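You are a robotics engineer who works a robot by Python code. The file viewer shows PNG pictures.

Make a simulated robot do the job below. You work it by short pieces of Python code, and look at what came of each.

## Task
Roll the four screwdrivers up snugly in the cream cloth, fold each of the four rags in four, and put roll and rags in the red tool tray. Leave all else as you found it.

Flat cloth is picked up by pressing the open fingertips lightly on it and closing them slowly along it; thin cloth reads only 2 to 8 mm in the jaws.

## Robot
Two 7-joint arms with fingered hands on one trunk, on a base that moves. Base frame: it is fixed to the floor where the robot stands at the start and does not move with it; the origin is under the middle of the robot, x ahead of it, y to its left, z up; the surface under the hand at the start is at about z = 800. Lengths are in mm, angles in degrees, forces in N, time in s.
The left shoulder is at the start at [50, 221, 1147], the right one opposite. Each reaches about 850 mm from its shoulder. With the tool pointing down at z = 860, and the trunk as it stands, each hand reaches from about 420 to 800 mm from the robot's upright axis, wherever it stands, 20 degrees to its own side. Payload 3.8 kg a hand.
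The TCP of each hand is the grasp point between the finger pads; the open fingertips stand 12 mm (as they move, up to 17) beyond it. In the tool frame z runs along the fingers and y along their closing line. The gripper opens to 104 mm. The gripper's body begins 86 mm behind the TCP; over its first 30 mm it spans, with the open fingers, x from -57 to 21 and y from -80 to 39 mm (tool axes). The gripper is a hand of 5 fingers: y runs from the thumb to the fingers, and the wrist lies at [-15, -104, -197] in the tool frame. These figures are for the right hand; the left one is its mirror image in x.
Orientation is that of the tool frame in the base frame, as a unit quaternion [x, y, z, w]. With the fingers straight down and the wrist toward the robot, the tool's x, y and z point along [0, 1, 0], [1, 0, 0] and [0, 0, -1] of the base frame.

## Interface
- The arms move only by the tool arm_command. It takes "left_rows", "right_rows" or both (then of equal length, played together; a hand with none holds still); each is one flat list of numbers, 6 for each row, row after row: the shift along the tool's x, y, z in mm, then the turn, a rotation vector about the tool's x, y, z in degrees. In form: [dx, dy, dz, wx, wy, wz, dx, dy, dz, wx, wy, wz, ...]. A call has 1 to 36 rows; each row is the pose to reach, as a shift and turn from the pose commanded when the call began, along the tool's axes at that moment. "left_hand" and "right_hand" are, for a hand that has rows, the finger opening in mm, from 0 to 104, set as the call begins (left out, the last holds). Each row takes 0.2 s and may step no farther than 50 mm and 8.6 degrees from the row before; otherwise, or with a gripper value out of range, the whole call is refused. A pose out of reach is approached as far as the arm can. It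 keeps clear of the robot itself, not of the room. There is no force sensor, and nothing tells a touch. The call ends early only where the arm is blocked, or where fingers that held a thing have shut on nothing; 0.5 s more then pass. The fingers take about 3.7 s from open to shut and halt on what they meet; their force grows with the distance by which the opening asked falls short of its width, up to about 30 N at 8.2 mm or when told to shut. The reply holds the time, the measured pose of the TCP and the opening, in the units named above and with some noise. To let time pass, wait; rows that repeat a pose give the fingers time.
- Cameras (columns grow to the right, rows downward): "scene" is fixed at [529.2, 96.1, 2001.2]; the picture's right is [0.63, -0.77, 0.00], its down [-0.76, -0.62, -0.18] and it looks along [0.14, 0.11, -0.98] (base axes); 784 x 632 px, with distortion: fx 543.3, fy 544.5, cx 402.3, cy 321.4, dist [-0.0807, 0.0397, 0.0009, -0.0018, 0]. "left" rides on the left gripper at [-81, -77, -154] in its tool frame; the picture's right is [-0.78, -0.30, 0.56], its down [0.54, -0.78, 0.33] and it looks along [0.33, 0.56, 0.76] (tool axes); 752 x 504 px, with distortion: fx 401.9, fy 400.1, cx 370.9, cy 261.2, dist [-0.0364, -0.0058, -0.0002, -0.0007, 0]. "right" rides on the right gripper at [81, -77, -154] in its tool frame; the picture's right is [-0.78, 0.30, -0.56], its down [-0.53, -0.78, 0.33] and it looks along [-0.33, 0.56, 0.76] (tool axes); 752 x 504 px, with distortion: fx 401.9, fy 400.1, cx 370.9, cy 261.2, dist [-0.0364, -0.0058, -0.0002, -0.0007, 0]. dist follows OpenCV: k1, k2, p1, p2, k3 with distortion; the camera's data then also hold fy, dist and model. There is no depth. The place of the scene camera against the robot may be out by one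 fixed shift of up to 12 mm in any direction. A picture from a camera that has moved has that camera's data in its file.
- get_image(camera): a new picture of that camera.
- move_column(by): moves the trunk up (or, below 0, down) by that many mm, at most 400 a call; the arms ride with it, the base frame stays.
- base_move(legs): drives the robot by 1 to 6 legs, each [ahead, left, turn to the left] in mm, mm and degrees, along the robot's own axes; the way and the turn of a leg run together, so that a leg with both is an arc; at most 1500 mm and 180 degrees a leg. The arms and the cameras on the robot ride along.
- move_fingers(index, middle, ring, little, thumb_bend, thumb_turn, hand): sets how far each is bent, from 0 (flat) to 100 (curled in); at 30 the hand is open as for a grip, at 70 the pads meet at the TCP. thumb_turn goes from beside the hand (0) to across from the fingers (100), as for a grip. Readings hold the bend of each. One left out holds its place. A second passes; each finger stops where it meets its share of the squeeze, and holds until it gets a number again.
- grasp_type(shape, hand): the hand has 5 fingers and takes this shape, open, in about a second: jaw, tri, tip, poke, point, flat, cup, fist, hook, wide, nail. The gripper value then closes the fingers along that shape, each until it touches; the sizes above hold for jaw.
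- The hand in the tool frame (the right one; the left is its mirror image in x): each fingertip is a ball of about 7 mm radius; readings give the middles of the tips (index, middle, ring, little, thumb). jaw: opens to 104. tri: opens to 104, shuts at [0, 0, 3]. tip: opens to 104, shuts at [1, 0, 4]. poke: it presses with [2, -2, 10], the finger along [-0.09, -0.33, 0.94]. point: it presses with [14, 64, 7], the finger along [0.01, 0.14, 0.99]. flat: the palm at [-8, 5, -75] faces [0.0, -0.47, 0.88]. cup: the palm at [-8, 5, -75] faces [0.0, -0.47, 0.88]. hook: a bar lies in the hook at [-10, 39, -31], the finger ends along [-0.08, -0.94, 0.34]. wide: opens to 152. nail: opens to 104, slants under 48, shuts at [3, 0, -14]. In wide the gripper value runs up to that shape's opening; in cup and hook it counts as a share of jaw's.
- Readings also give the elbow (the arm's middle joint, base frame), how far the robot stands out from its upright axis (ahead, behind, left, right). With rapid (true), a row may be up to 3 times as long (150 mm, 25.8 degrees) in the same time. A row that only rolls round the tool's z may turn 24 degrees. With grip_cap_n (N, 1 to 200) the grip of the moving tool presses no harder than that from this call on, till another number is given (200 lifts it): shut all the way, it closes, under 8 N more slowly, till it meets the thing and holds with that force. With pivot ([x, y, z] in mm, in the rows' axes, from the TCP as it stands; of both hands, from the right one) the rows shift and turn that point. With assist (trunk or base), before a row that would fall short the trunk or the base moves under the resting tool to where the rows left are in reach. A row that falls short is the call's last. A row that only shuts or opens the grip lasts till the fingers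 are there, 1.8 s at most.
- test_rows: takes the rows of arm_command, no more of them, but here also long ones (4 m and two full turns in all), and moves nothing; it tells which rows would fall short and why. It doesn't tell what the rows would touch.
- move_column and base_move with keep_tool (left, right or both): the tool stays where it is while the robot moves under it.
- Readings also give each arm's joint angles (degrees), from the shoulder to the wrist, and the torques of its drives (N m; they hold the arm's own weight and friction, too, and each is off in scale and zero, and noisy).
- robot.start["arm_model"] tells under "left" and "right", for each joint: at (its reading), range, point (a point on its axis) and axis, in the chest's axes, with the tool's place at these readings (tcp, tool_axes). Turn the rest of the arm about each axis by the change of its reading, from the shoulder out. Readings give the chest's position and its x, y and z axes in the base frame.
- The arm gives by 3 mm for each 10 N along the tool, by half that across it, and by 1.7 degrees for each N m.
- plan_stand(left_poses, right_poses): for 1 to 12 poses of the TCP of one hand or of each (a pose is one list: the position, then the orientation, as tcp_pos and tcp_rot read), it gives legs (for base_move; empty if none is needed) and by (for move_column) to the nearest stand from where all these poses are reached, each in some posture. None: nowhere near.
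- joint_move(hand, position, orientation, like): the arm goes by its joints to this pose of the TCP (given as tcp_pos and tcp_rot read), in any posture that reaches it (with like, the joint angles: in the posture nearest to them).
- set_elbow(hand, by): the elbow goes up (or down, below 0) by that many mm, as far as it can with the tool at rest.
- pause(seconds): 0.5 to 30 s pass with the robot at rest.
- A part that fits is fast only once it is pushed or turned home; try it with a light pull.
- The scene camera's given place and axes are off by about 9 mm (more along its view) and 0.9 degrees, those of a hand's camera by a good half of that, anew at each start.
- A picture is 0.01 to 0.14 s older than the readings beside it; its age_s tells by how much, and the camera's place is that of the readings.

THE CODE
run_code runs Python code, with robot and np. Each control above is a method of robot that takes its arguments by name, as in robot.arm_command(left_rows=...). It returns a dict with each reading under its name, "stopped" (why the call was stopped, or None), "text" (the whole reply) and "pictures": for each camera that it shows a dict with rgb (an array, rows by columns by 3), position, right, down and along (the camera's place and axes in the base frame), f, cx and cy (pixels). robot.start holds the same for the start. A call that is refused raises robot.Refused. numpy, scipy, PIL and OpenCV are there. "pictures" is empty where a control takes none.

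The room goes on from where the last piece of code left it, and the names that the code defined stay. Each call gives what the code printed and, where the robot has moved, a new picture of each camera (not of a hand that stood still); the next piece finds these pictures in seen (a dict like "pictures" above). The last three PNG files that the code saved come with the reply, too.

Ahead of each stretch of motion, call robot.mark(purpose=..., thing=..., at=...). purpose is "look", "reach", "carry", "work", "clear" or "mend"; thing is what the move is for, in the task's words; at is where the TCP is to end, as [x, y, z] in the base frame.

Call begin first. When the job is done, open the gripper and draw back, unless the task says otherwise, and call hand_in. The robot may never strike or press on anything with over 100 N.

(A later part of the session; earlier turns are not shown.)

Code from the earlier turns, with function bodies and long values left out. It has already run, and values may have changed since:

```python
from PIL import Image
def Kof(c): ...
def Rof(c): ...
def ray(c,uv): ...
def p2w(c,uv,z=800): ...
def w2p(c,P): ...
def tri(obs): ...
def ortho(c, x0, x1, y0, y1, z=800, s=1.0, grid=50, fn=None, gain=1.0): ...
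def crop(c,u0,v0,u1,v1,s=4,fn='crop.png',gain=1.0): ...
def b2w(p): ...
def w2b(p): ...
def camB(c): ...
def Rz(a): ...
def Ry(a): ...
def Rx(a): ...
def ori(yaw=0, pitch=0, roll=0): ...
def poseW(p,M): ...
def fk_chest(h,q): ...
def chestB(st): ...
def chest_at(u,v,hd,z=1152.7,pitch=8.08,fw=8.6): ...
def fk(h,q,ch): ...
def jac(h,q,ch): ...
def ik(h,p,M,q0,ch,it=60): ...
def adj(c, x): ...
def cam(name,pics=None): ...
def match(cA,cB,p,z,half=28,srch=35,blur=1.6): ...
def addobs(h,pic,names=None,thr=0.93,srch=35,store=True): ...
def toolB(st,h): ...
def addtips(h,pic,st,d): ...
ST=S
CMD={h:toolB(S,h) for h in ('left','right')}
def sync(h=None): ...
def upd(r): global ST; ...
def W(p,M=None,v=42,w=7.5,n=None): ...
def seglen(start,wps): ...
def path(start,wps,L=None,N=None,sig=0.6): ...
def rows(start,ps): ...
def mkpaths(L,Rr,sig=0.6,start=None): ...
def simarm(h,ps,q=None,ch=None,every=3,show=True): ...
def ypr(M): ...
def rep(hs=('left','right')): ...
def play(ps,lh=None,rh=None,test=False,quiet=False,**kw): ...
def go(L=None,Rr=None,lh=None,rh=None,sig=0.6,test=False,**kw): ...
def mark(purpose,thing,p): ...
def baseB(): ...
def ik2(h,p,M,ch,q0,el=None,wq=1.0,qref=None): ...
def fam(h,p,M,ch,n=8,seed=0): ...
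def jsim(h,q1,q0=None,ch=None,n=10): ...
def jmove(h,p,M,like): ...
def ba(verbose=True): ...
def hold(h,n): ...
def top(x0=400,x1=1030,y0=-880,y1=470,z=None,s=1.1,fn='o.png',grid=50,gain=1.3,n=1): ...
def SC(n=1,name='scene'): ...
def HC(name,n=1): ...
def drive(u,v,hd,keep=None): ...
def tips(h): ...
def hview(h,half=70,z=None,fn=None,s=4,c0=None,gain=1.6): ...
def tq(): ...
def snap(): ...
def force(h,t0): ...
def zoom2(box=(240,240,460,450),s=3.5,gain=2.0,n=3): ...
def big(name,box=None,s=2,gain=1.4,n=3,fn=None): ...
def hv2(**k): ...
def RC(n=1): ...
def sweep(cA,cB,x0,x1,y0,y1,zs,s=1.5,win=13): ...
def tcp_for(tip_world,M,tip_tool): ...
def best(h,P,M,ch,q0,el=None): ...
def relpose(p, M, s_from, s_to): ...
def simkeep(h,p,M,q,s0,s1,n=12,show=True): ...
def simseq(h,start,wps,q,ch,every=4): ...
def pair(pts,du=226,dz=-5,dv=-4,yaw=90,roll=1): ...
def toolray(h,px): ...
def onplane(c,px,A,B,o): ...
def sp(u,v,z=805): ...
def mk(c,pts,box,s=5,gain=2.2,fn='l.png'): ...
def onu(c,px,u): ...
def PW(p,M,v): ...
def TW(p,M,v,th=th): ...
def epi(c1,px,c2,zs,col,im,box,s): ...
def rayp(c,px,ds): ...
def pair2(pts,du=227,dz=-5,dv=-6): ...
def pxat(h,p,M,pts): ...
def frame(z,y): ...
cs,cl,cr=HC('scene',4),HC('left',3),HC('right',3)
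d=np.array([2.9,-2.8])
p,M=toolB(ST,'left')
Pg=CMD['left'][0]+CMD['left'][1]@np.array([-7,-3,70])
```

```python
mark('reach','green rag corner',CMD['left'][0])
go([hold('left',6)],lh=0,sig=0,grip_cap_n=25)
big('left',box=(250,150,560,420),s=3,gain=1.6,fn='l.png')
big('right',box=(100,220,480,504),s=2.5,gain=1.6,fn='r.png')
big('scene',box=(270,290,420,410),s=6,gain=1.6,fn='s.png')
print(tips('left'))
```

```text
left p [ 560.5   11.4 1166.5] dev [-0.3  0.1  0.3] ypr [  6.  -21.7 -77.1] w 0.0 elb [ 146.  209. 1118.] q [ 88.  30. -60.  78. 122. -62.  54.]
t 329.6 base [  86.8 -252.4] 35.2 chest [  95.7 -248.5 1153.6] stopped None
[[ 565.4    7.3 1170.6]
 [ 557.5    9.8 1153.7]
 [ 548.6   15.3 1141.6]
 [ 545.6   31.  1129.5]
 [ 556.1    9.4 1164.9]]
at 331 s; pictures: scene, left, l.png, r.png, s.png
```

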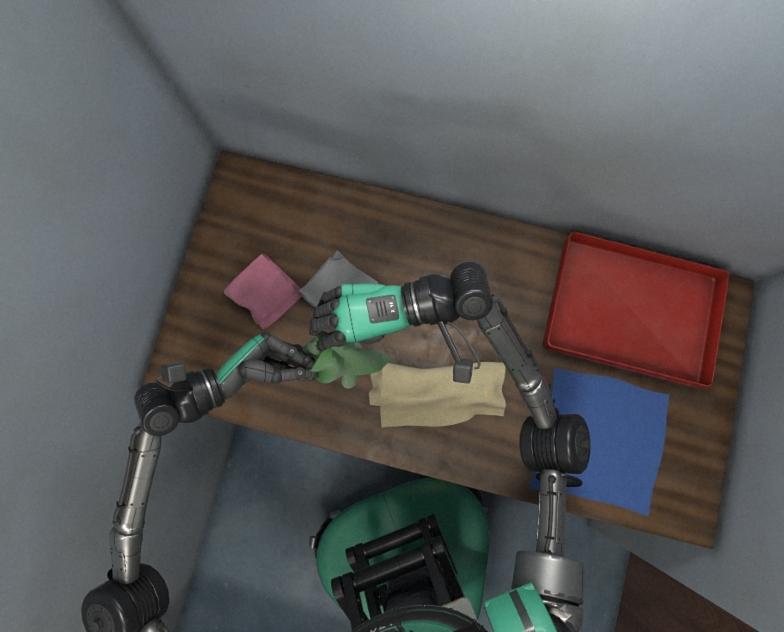

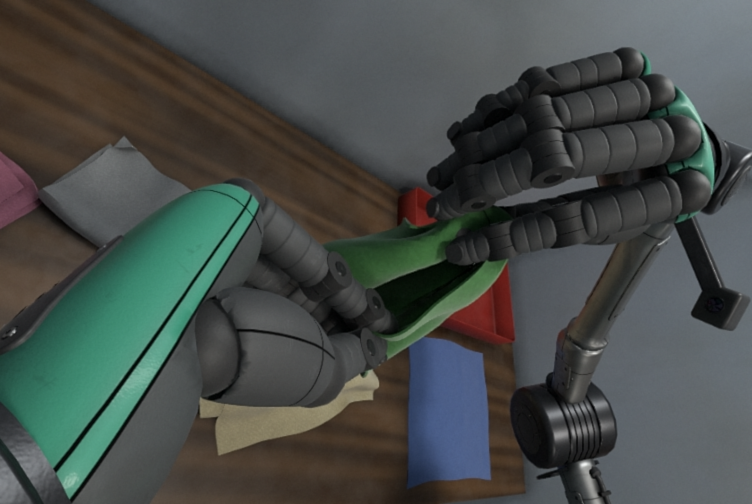

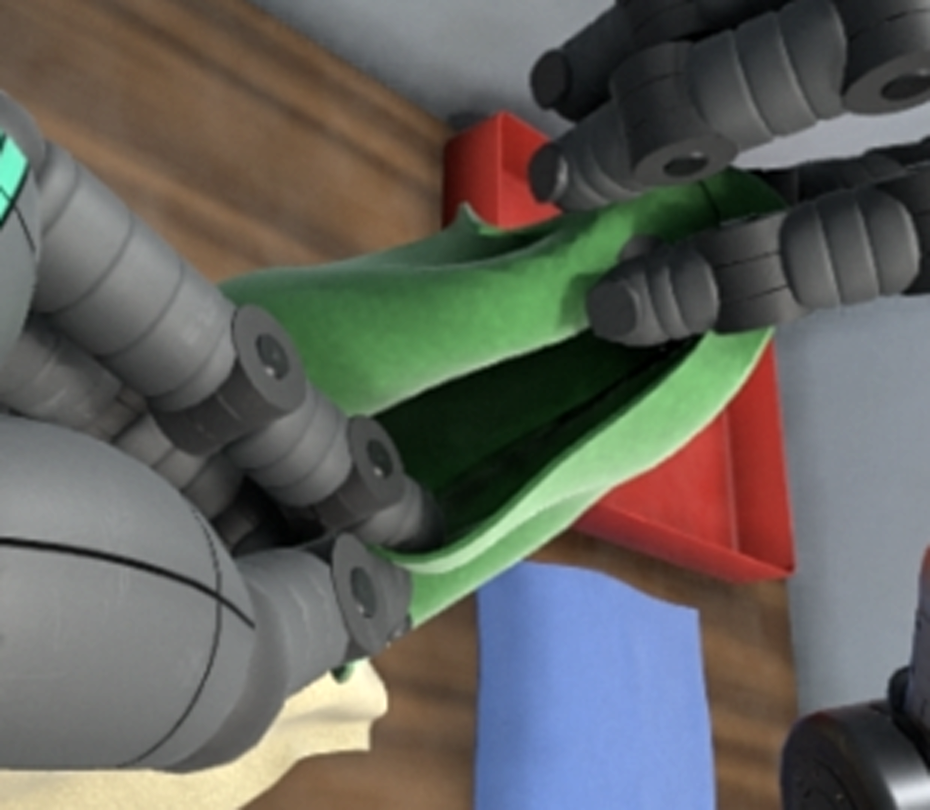

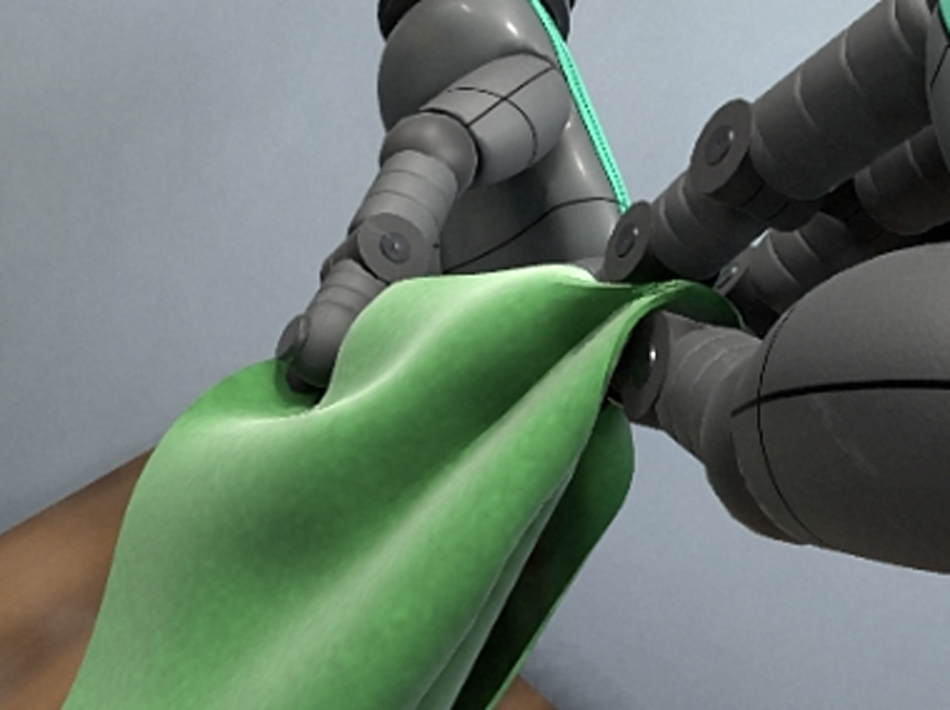

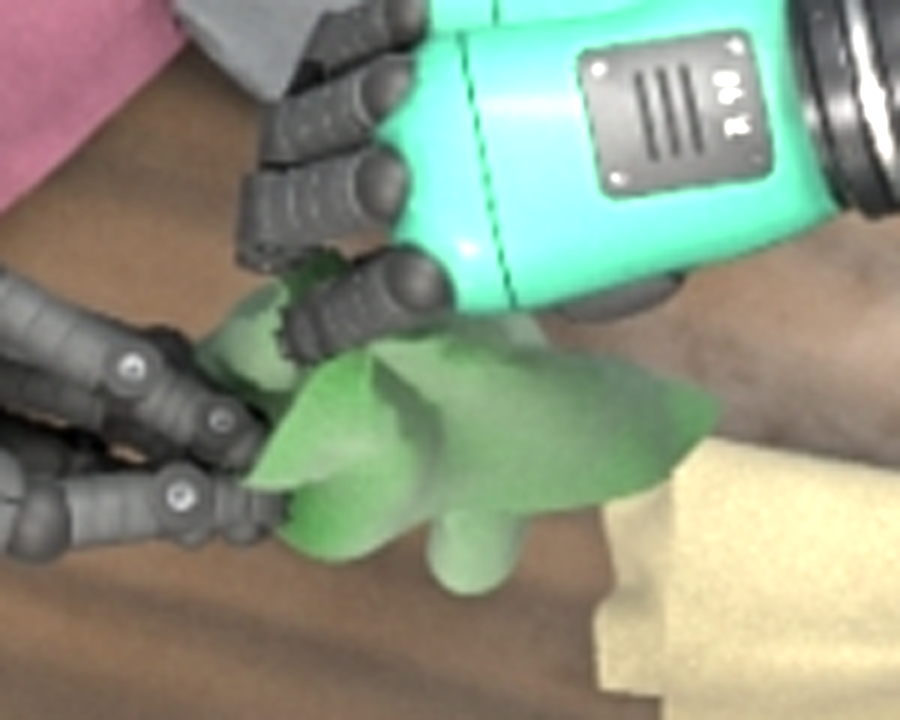

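```python
print(CMD['left'][1], CMD['right'][1])
L=[hold('left',4),W((555,20,1172),CMD['left'][1],v=20),W((520,80,1175),ori(15,48,0),v=30,w=7.5)]
Rr=[hold('right',4),W((622,-45,1222),ori(113,42,0),v=25),W((650,-105,1120),ori(108,46,0)),W((635,-90,945),ori(102,52,0))]
go(L,Rr,test=True)
```

```text
[[-0.4  0.9  0. ]
 [ 0.2  0.1 -1. ]
 [-0.9 -0.4 -0.2]] [[-0.9 -0.3 -0.3]
 [-0.4  0.7  0.6]
 [ 0.   0.7 -0.7]]
left 0 [ 560.8   11.3 1166.2] q [ 88.  30. -60.  78. 122. -62.  54.] err 0.0 0.0 elb [ 146.  208. 1117.] wr [ 455.  197. 1231.]
left 3 [ 560.4   11.8 1166.6] q [ 88.  30. -60.  78. 122. -62.  54.] err 0.0 0.0 elb [ 146.  208. 1117.] wr [ 454.  198. 1232.]
left 6 [ 550.8   27.2 1172.4] q [ 92.  35. -62.  84. 115. -60.  54.] err 0.0 0.0 elb [ 126.  220. 1133.] wr [ 428.  193. 1260.]
left 9 [ 543.4   39.9 1173. ] q [ 97.  41. -66.  95.  99. -54.  57.] err 0.0 0.0 elb [  98.  232. 1157.] wr [ 391.  159. 1286.]
left 12 [ 536.    52.6 1173.6] q [102.  46. -71. 107.  78. -51.  64.] err 0.0 0.0 elb [  73.  238. 1174.] wr [ 357.  118. 1291.]
left 15 [ 528.6   65.2 1174.3] q [105.  49. -75. 118.  53. -53.  73.] err 0.0 0.0 elb [  59.  241. 1180.] wr [ 328.   76. 1274.]
left 18 [ 521.4   77.6 1174.9] q [104.  50. -79. 127.  27. -59.  77.] err 0.0 0.0 elb [  55.  242. 1175.] wr [ 310.   43. 1238.]
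left 19 [ 520.   80. 1175.] q [103.  50. -80. 128.  22. -61.  77.] err 0.0 0.0 elb [  55.  242. 1173.] wr [ 307.   38. 1229.]
right 0 [ 605.    0. 1205.] q [ 77.  33. -28.  77. 115. -75. -43.] err 0.0 0.0 elb [ 540. -386. 1083.] wr [ 707. -184. 1282.]
right 3 [ 605.   -0. 1205.] q [ 77.  33. -28.  77. 115. -75. -43.] err 0.0 0.0 elb [ 540. -386. 1083.] wr [ 707. -184. 1282.]
right 6 [ 609.3  -11.4 1209.3] q [ 77.  34. -28.  78. 115. -76. -42.] err 0.1 0.0 elb [ 541. -394. 1084.] wr [ 710. -196. 1286.]
right 9 [ 627.1  -55.9 1202.6] q [ 72.  41. -23.  81. 118. -76. -43.] err 0.0 0.0 elb [ 538. -430. 1073.] wr [ 720. -245. 1277.]
right 12 [ 646.4  -97.5 1130. ] q [ 55.  47. -16.  88. 122. -72. -52.] err 0.0 0.0 elb [ 512. -482. 1029.] wr [ 729. -296. 1194.]
right 15 [ 643.6  -98.6 1045.9] q [ 38.  47. -11.  92. 124. -66. -62.] err 0.0 0.0 elb [ 479. -504.  986.] wr [ 716. -304. 1098.]
right 18 [636.4 -91.4 961.4] q [ 27.  41.  -9.  91. 124. -62. -74.] err 0.0 0.0 elb [ 445. -505.  948.] wr [ 699. -302. 1003.]
right 19 [635. -90. 945.] q [ 25.  40.  -9.  90. 124. -61. -76.] err 0.0 0.0 elb [ 439. -504.  941.] wr [ 695. -302.  984.]
20 rows: every row is in reach
left fingertips at the last pose, as now bent (base frame): [[445.0, 292.0, 1175.0], [432.0, 306.0, 1174.0], [419.0, 315.0, 1174.0], [403.0, 321.0, 1185.0], [434.0, 295.0, 1171.0]]
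right fingertips at the last pose, as now bent (base frame): [[604.0, 188.0, 945.0], [621.0, 201.0, 944.0], [635.0, 205.0, 944.0], [652.0, 208.0, 954.0], [614.0, 190.0, 943.0]]
at 331 s; pictures: scene
```

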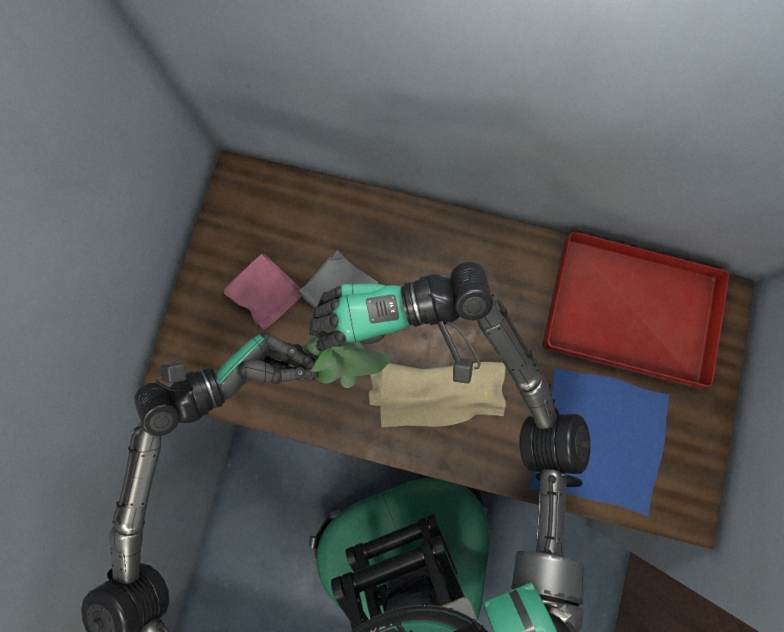

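```python
mark('clear','green rag',(640,-80,1195))
go(None,[hold('right',5),W((622,-45,1215),ori(113,42,0),v=22),W((640,-85,1190),ori(111,43,0),v=30)],rh=32)
big('scene',box=(250,270,450,430),s=4.5,gain=1.6,fn='s.png')
```

```text
right p [ 640.   -86.1 1191. ] dev [-0.  -1.1  1. ] ypr [111.1  43.2  -0.2] w 30.5 elb [ 533. -453. 1066.] q [ 68.  44. -21.  83. 120. -77. -45.]
t 334.3 base [  86.8 -252.4] 35.2 chest [  95.7 -248.5 1153.5] stopped None
at 334 s; pictures: scene, right, s.png
```

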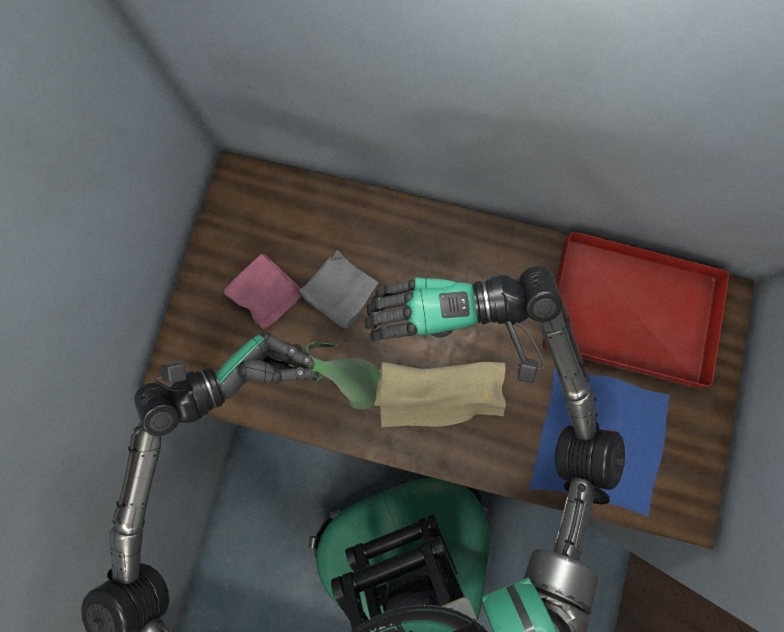

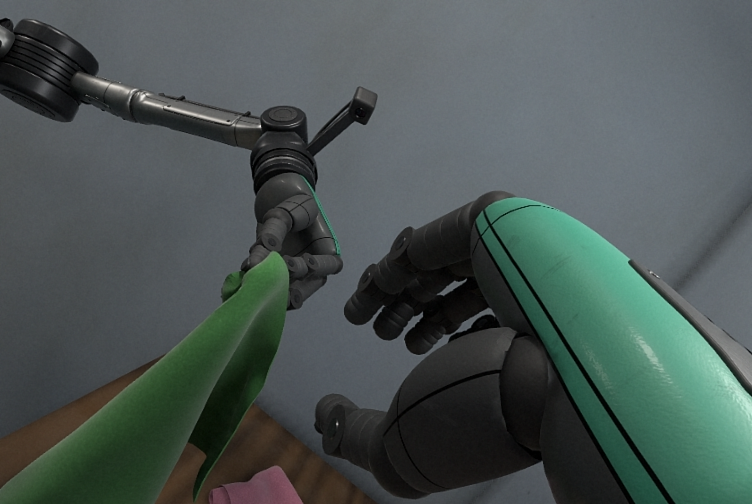

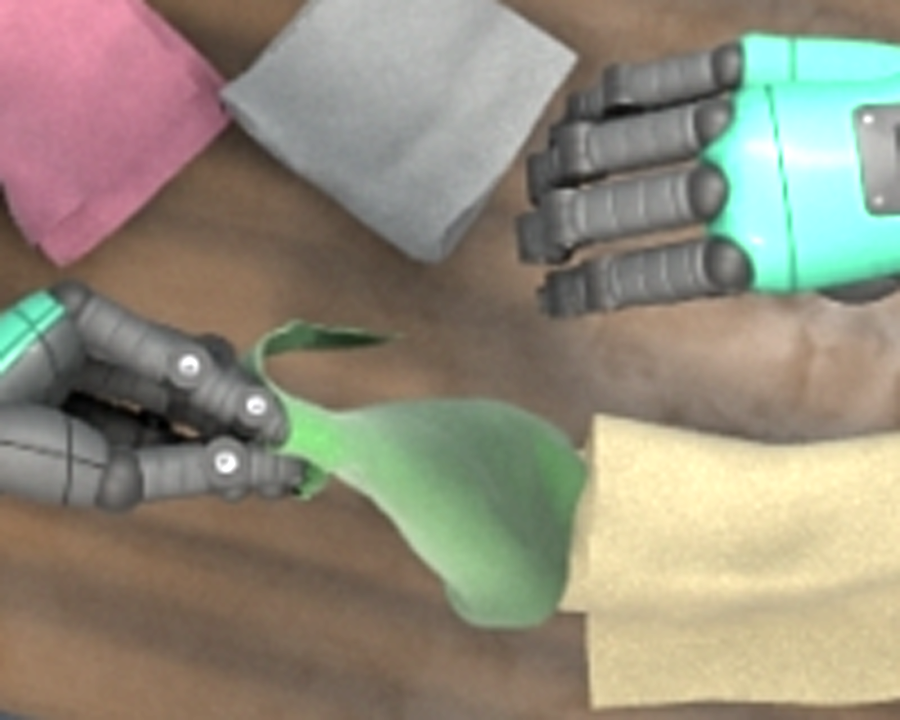

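```python
mark('reach','green rag second corner',(635,-90,945))
L=[W((520,80,1178),ori(15,48,0),v=30,w=6.5)]
Rr=[W((650,-105,1110),ori(108,46,0),v=25),W((635,-90,945),ori(102,52,0),v=25)]
go(L,Rr)
big('scene',box=(250,270,450,430),s=4.5,gain=1.6,fn='s.png')
big('right',s=1.5,gain=1.7,fn='r.png')
```

```text
left p [ 520.    79.9 1178.4] dev [ 0.  -0.1  0.4] ypr [14.7 48.   0.3] w 0.0 elb [  56.  242. 1174.] q [103.  50. -79. 128.  23. -60.  76.]
right p [634.7 -90.8 945.4] dev [-0.3 -0.8  0.4] ypr [102.2  52.1   0. ] w 30.5 elb [ 438. -504.  942.] q [ 25.  40.  -9.  90. 124. -61. -77.]
t 338.3 base [  86.8 -252.4] 35.2 chest [  95.5 -248.9 1154.3] stopped None
at 339 s; pictures: scene, right, left, s.png, r.png
```

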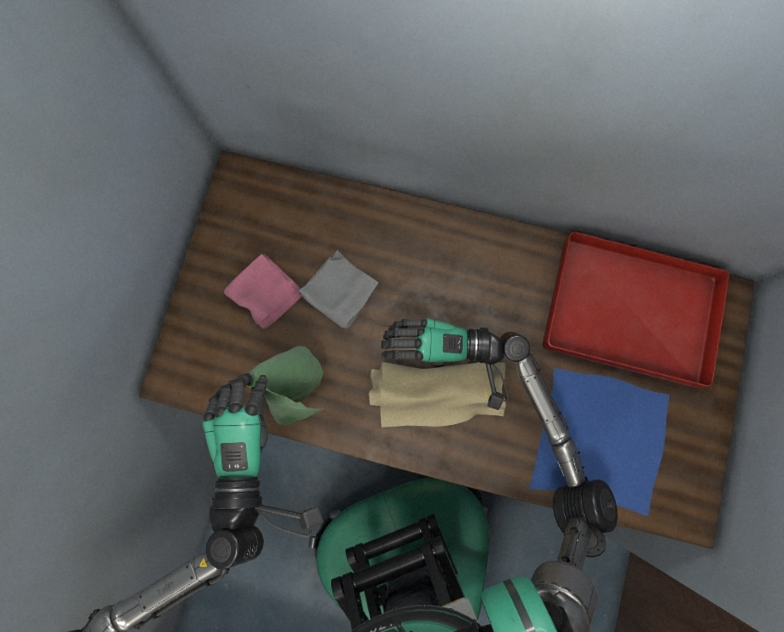

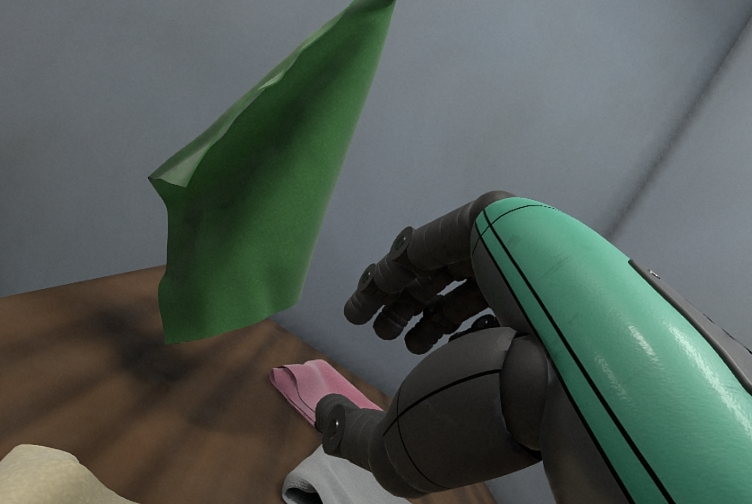

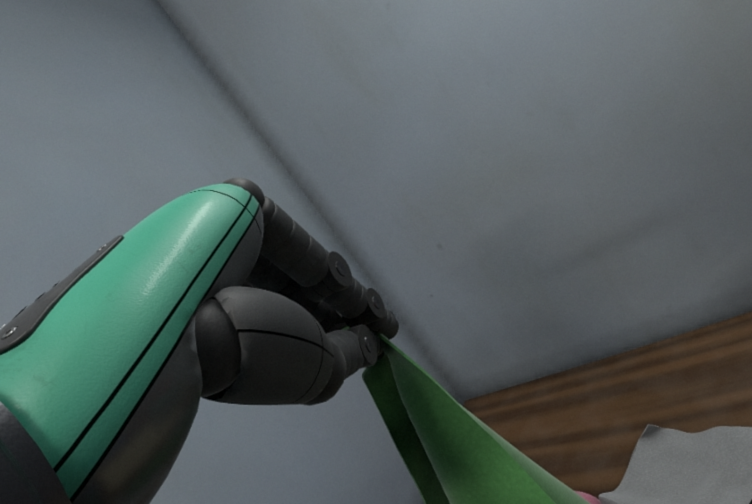

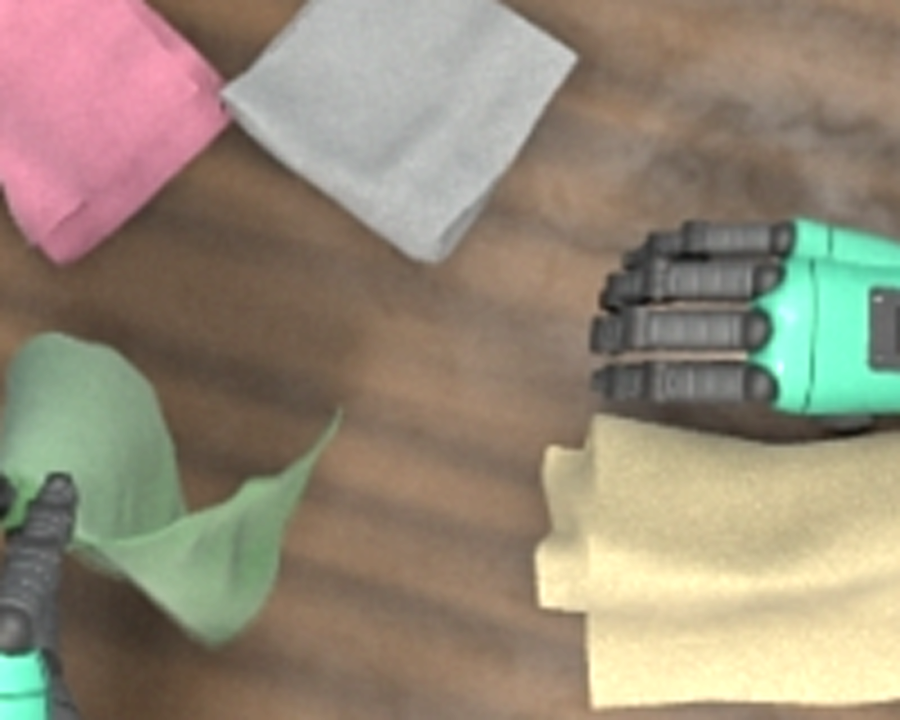

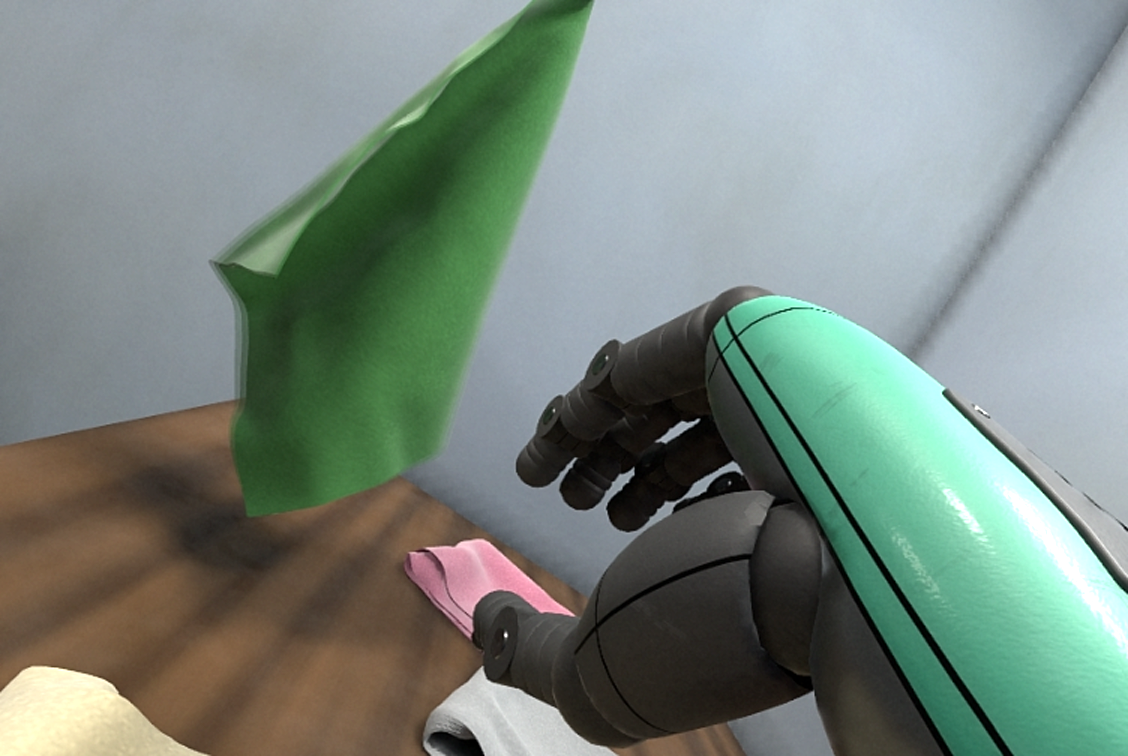

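```python
import time
time.sleep(1.5)
cr=HC('right',2); cs=HC('scene',2); cl=HC('left',1)
mk(cr,[],(120,0,420,360),s=3,gain=2.2,fn='r.png')
mk(cs,[],(230,330,340,440),s=8,gain=1.8,fn='s.png')
print(cr['position'],cs['position'])
```

```text
[ 592.  -263.9  985.5] [ 518.4 -138.8 1992.1]
at 342 s; pictures: r.png, s.png
```

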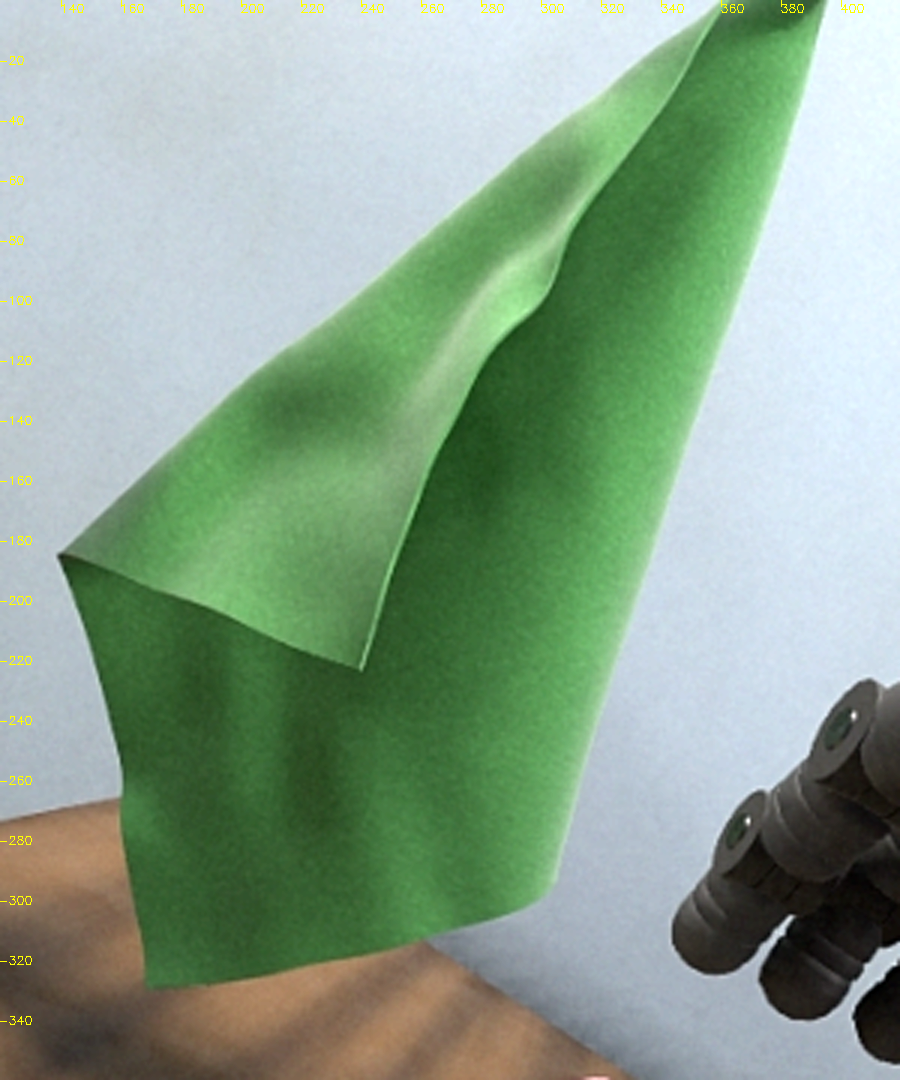

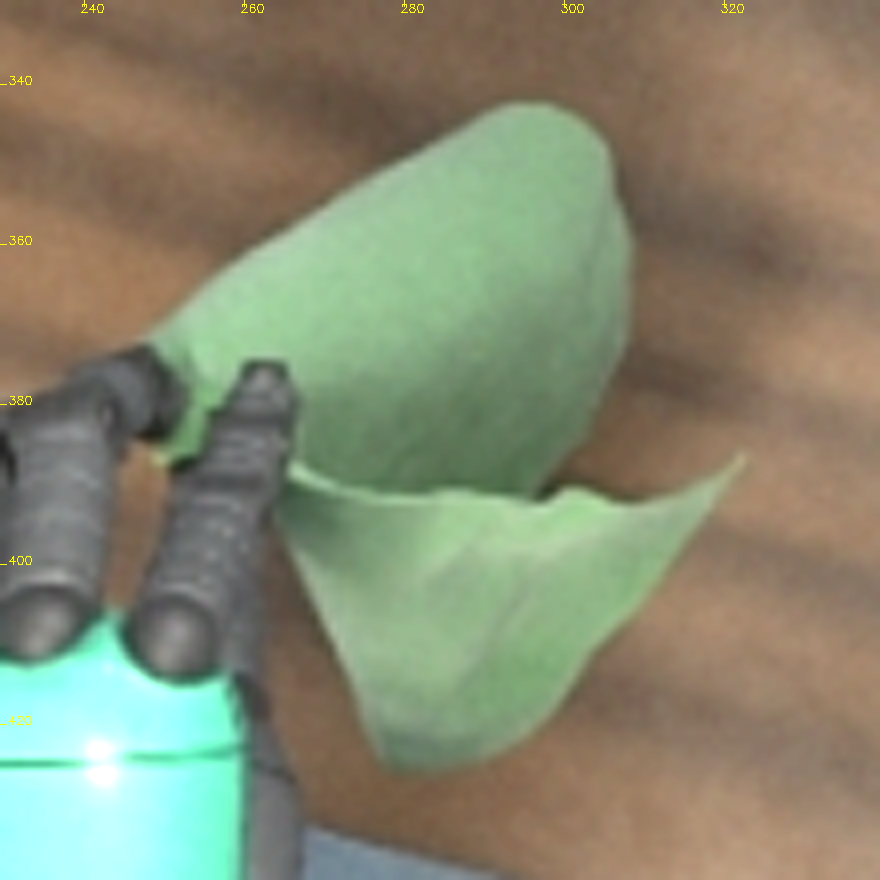

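```python
P,e=tri([(cr,np.array([240.3,222.3])),(cs,np.array([322.8,386.3]))]); print(P,e)
ims=[]
for i in range(6):
    c=HC('right',1); ims.append(np.clip(c['rgb'][120:360,120:340]*2.2,0,255).astype(np.uint8)); time.sleep(0.3)
Image.fromarray(np.vstack([np.hstack(ims[:3]),np.hstack(ims[3:])])).resize((1100,800)).save('r.png')
```

```text
[538.8  25.3 950.4] [array([0.6, 0.3]), array([-0. ,  0.2])]
at 345 s; pictures: r.png
```

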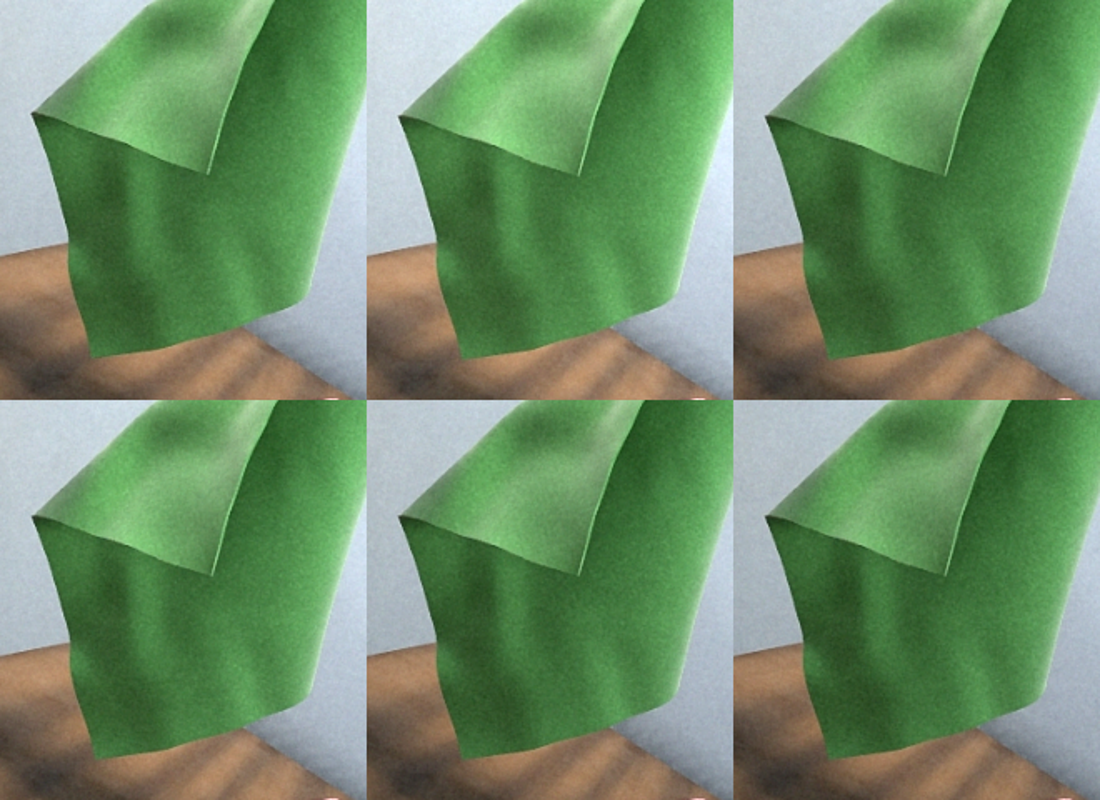

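```python
cr=HC('right',3); cs=HC('scene',3)
mk(cr,[],(120,60,340,260),s=5,gain=2.2,fn='r.png')
mk(cs,[],(250,360,340,440),s=11,gain=1.8,fn='s.png')
```

```text
at 345 s; pictures: r.png, s.png
```

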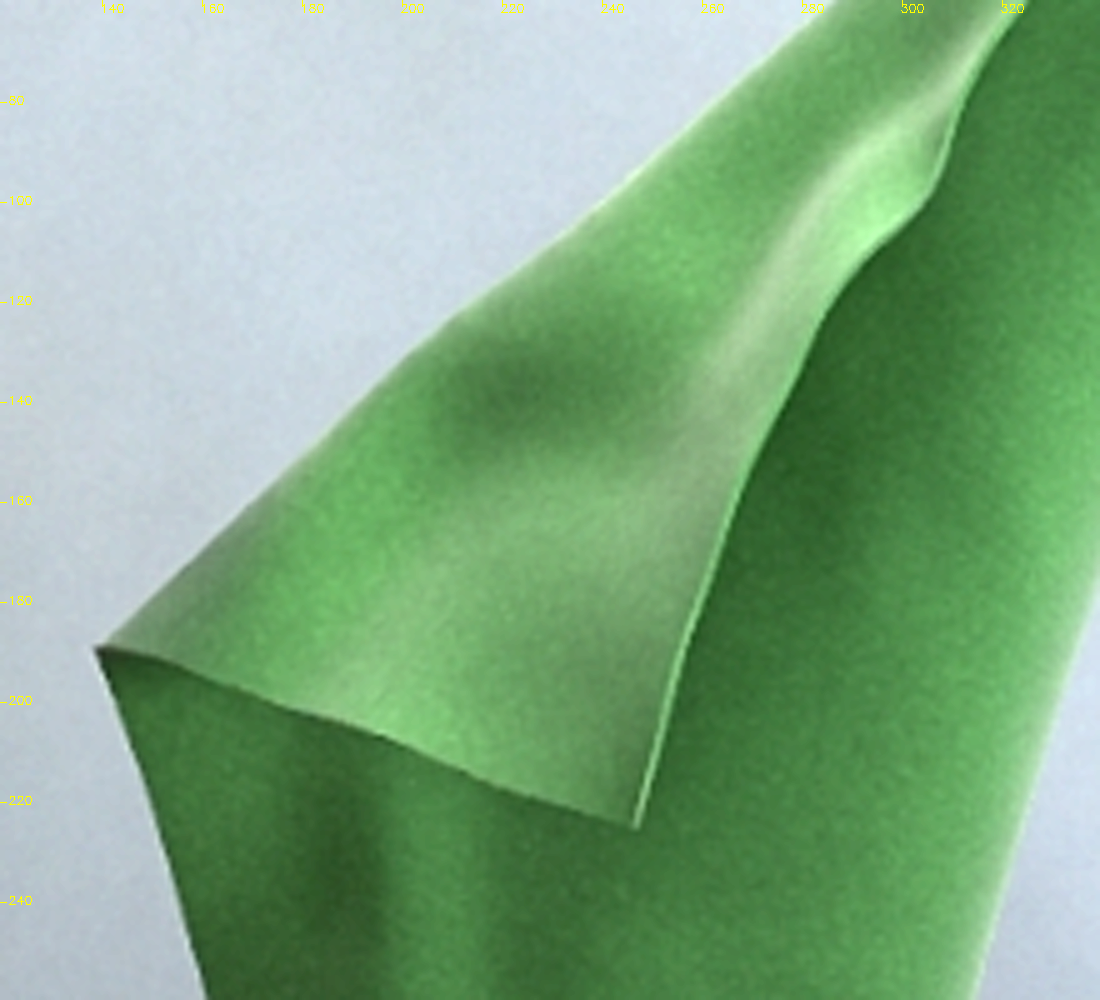

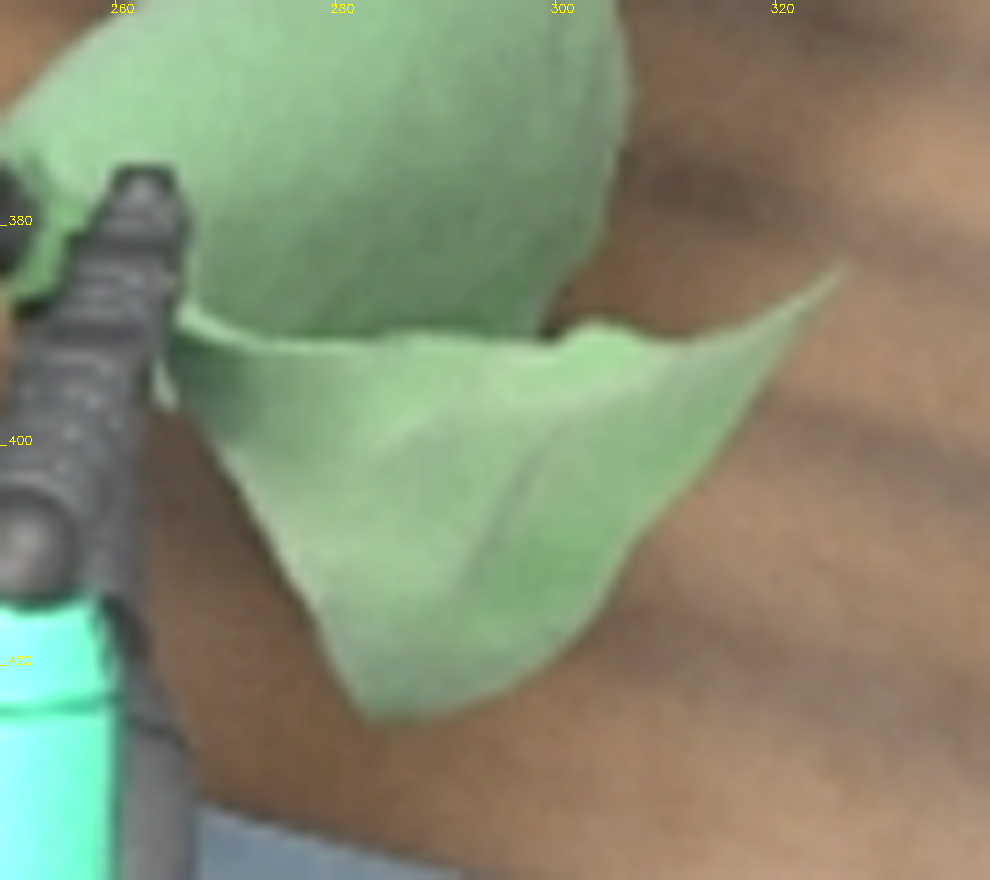

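```python
def z2p(box,s,pts): return np.array(pts,float)/s+np.array(box[:2])-0.5
def curve_tri(ca,pa,cb,polyb):
    # for each point pa in cam a find best point along polyline in cam b
    t=np.linspace(0,len(polyb)-1,400); pb=np.c_[np.interp(t,range(len(polyb)),polyb[:,0]),np.interp(t,range(len(polyb)),polyb[:,1])]
    out=[]
    for p in pa:
        best=None
        for q in pb:
            P,e=tri([(ca,p),(cb,q)]); d=np.linalg.norm(w2p(ca,P)-p)
            if best is None or d<best[0]: best=(d,P)
        out.append(best[1]); 
    return np.array(out)
br,bs=(120,60),(250,360)
C,e=tri([(cr,z2p(br,5,(638,828))),(cs,z2p(bs,11,(852,262)))]); print('C',C,e)
low=curve_tri(cr,z2p(br,5,[(520,790),(400,742),(250,697),(150,660)]),cs,z2p(bs,11,[(852,262),(770,375),(700,470),(630,555),(585,630),(520,685)]))
print(low, np.linalg.norm(low-C,axis=1))
K,e=tri([(cr,z2p(br,5,(925,195))),(cs,z2p(bs,11,(600,325)))]); print('K',K,e,np.linalg.norm(K-C))
print(np.linalg.norm(C-CMD['left'][0]))
for px in [(668,710),(700,600),(750,460)]:
    r=rayp(cr,z2p(br,5,px),np.linspace(280,330,11)); print(px); print(np.c_[r,(w2p(cs,r)+0.5-np.array(bs))*11])
```

```text
C [545.4  18.6 952.3] [array([1.4, 0.8]), array([-0. ,  0.6])]
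[[526.5  27.8 946.2]
 [506.7  36.8 941. ]
 [481.8  48.8 932.2]
 [462.2  60.6 926.2]] [21.9 44.3 73.3 96.8]
K [ 523.8   39.8 1050.1] [array([1.5, 1.1]), array([-0. ,  0.7])] 102.32661750782053
235.22377703307868
(668, 710)
[[540.1  10.8 968.5 875.  303.7]
 [539.2  15.7 968.2 846.2 302.4]
 [538.3  20.6 967.9 817.3 301. ]
 [537.3  25.5 967.6 788.5 299.6]
 [536.4  30.4 967.3 759.8 298.3]
 [535.5  35.3 967.  731.  296.9]
 [534.6  40.2 966.6 702.3 295.5]
 [533.6  45.1 966.3 673.6 294.1]
 [532.7  50.  966.  645.  292.8]
 [531.8  54.9 965.7 616.4 291.4]
 [530.9  59.8 965.4 587.8 290. ]]
(700, 600)
[[535.5  10.4 982.9 858.6 326.6]
 [534.5  15.3 982.9 829.1 325.7]
 [533.4  20.2 982.8 799.5 324.7]
 [532.4  25.  982.8 770.  323.7]
 [531.4  29.9 982.7 740.4 322.7]
 [530.4  34.8 982.7 710.9 321.7]
 [529.4  39.7 982.7 681.4 320.7]
 [528.4  44.6 982.6 651.9 319.7]
 [527.4  49.5 982.6 622.4 318.7]
 [526.4  54.4 982.5 592.9 317.7]
 [525.4  59.3 982.5 563.5 316.7]]
(750, 460)
[[ 530.8    8.9 1001.8  844.3  350.8]
 [ 529.7   13.7 1002.1  813.8  350.2]
 [ 528.6   18.6 1002.4  783.4  349.7]
 [ 527.5   23.5 1002.7  753.   349.1]
 [ 526.4   28.4 1003.   722.5  348.5]
 [ 525.3   33.2 1003.3  692.1  347.9]
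 [ 524.2   38.1 1003.6  661.6  347.3]
 [ 523.1   43.  1003.8  631.1  346.8]
 [ 522.    47.8 1004.1  600.7  346.2]
 [ 520.9   52.7 1004.4  570.2  345.6]
 [ 519.8   57.6 1004.7  539.7  345. ]]
at 345 s; pictures: none, as the robot has not moved
```

```python
e1=np.array([-0.86,0.42,-0.28]); e2=np.array([-0.385,0.19,0.90])
G=C+13*(e1+e2)+np.array([0,-5,0]); Mg=ori(60,0,68); print(G,Mg)
Pg=G-Mg[:,2]*3.5; Pp=Pg-Mg[:,2]*48
print(Pg,Pp)
go(None,[W(Pp,Mg,v=30),W(Pg,Mg,v=16)],test=True)
```

```text
[529.3  21.6 960.4] [[-0.3  0.5 -0.8]
 [ 0.2  0.9  0.5]
 [ 0.9  0.  -0.4]]
[532.1  20.  961.7] [570.6  -2.3 979.7]
right 0 [631.6 -85.4 946.8] q [ 26.  41. -10.  90. 124. -60. -72.] err 0.0 0.0 elb [ 442. -504.  945.] wr [ 694. -296.  989.]
right 3 [614.2 -61.7 956.2] q [ 33.  44. -19.  92. 121. -55. -46.] err 0.0 0.0 elb [ 462. -501.  963.] wr [ 687. -266. 1011.]
right 6 [596.3 -37.4 965.8] q [ 41.  45. -28.  91. 118. -54. -21.] err 0.0 0.0 elb [ 481. -488.  980.] wr [ 684. -234. 1027.]
right 9 [578.5 -13.1 975.4] q [ 48.  43. -36.  88. 117. -56.   2.] err 0.0 0.0 elb [ 495. -469.  992.] wr [ 682. -201. 1037.]
right 12 [550.3   9.4 970.2] q [ 49.  42. -40.  89. 115. -54.  13.] err 0.0 0.0 elb [ 497. -458.  990.] wr [ 661. -175. 1030.]
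right 14 [532.1  20.  961.7] q [ 48.  41. -42.  92. 113. -51.  15.] err 0.1 0.0 elb [ 493. -456.  985.] wr [ 643. -165. 1022.]
15 rows: every row is in reach
right fingertips at the last pose, as now bent (base frame): [[469.0, 267.0, 966.0], [475.0, 268.0, 950.0], [485.0, 267.0, 936.0], [502.0, 268.0, 928.0], [468.0, 220.0, 961.0]]
at 345 s; pictures: scene
```

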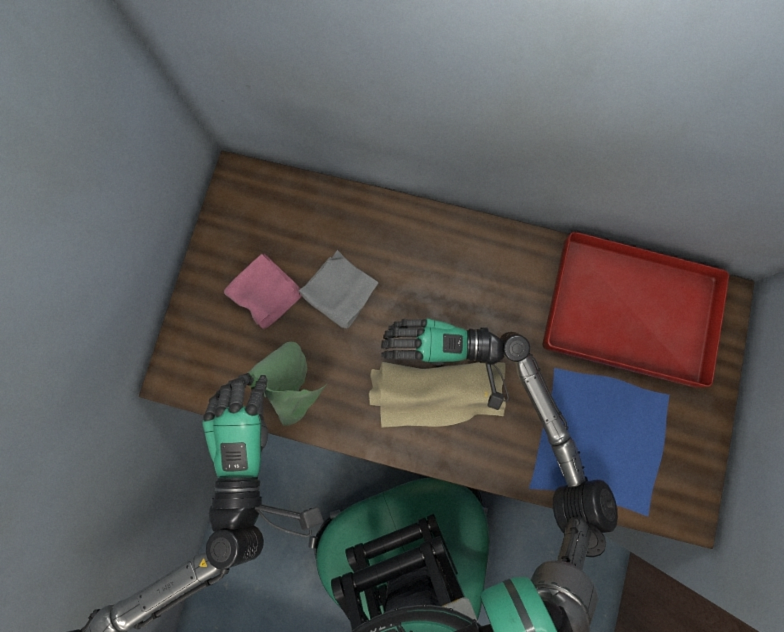

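```python
mark('reach','green rag second corner',Pg)
go(None,[W(Pp,Mg,v=30,w=8)])
cr=HC('right',2); cs=HC('scene',2)
mk(cr,[G,C],(150,130,500,450),s=3,gain=2.2,fn='r.png')
mk(cs,[G+[0,5,0],C],(250,330,380,440),s=8,gain=1.8,fn='s.png')
print(tips('right'))
```

```text
right p [570.4  -2.6 979.9] dev [-0.2 -0.3  0.2] ypr [60.  -0.1 68.3] w 30.5 elb [ 500. -459.  996.] q [ 51.  42. -39.  87. 117. -57.  12.]
t 347.4 base [  86.8 -252.4] 35.2 chest [  95.8 -248.5 1153. ] stopped None
[[576.7  20.6 983.6]
 [583.6  18.2 968.3]
 [591.8  12.7 953.9]
 [606.5   7.1 945.3]
 [555.4 -22.  978.7]]
at 348 s; pictures: scene, right, r.png, s.png
```

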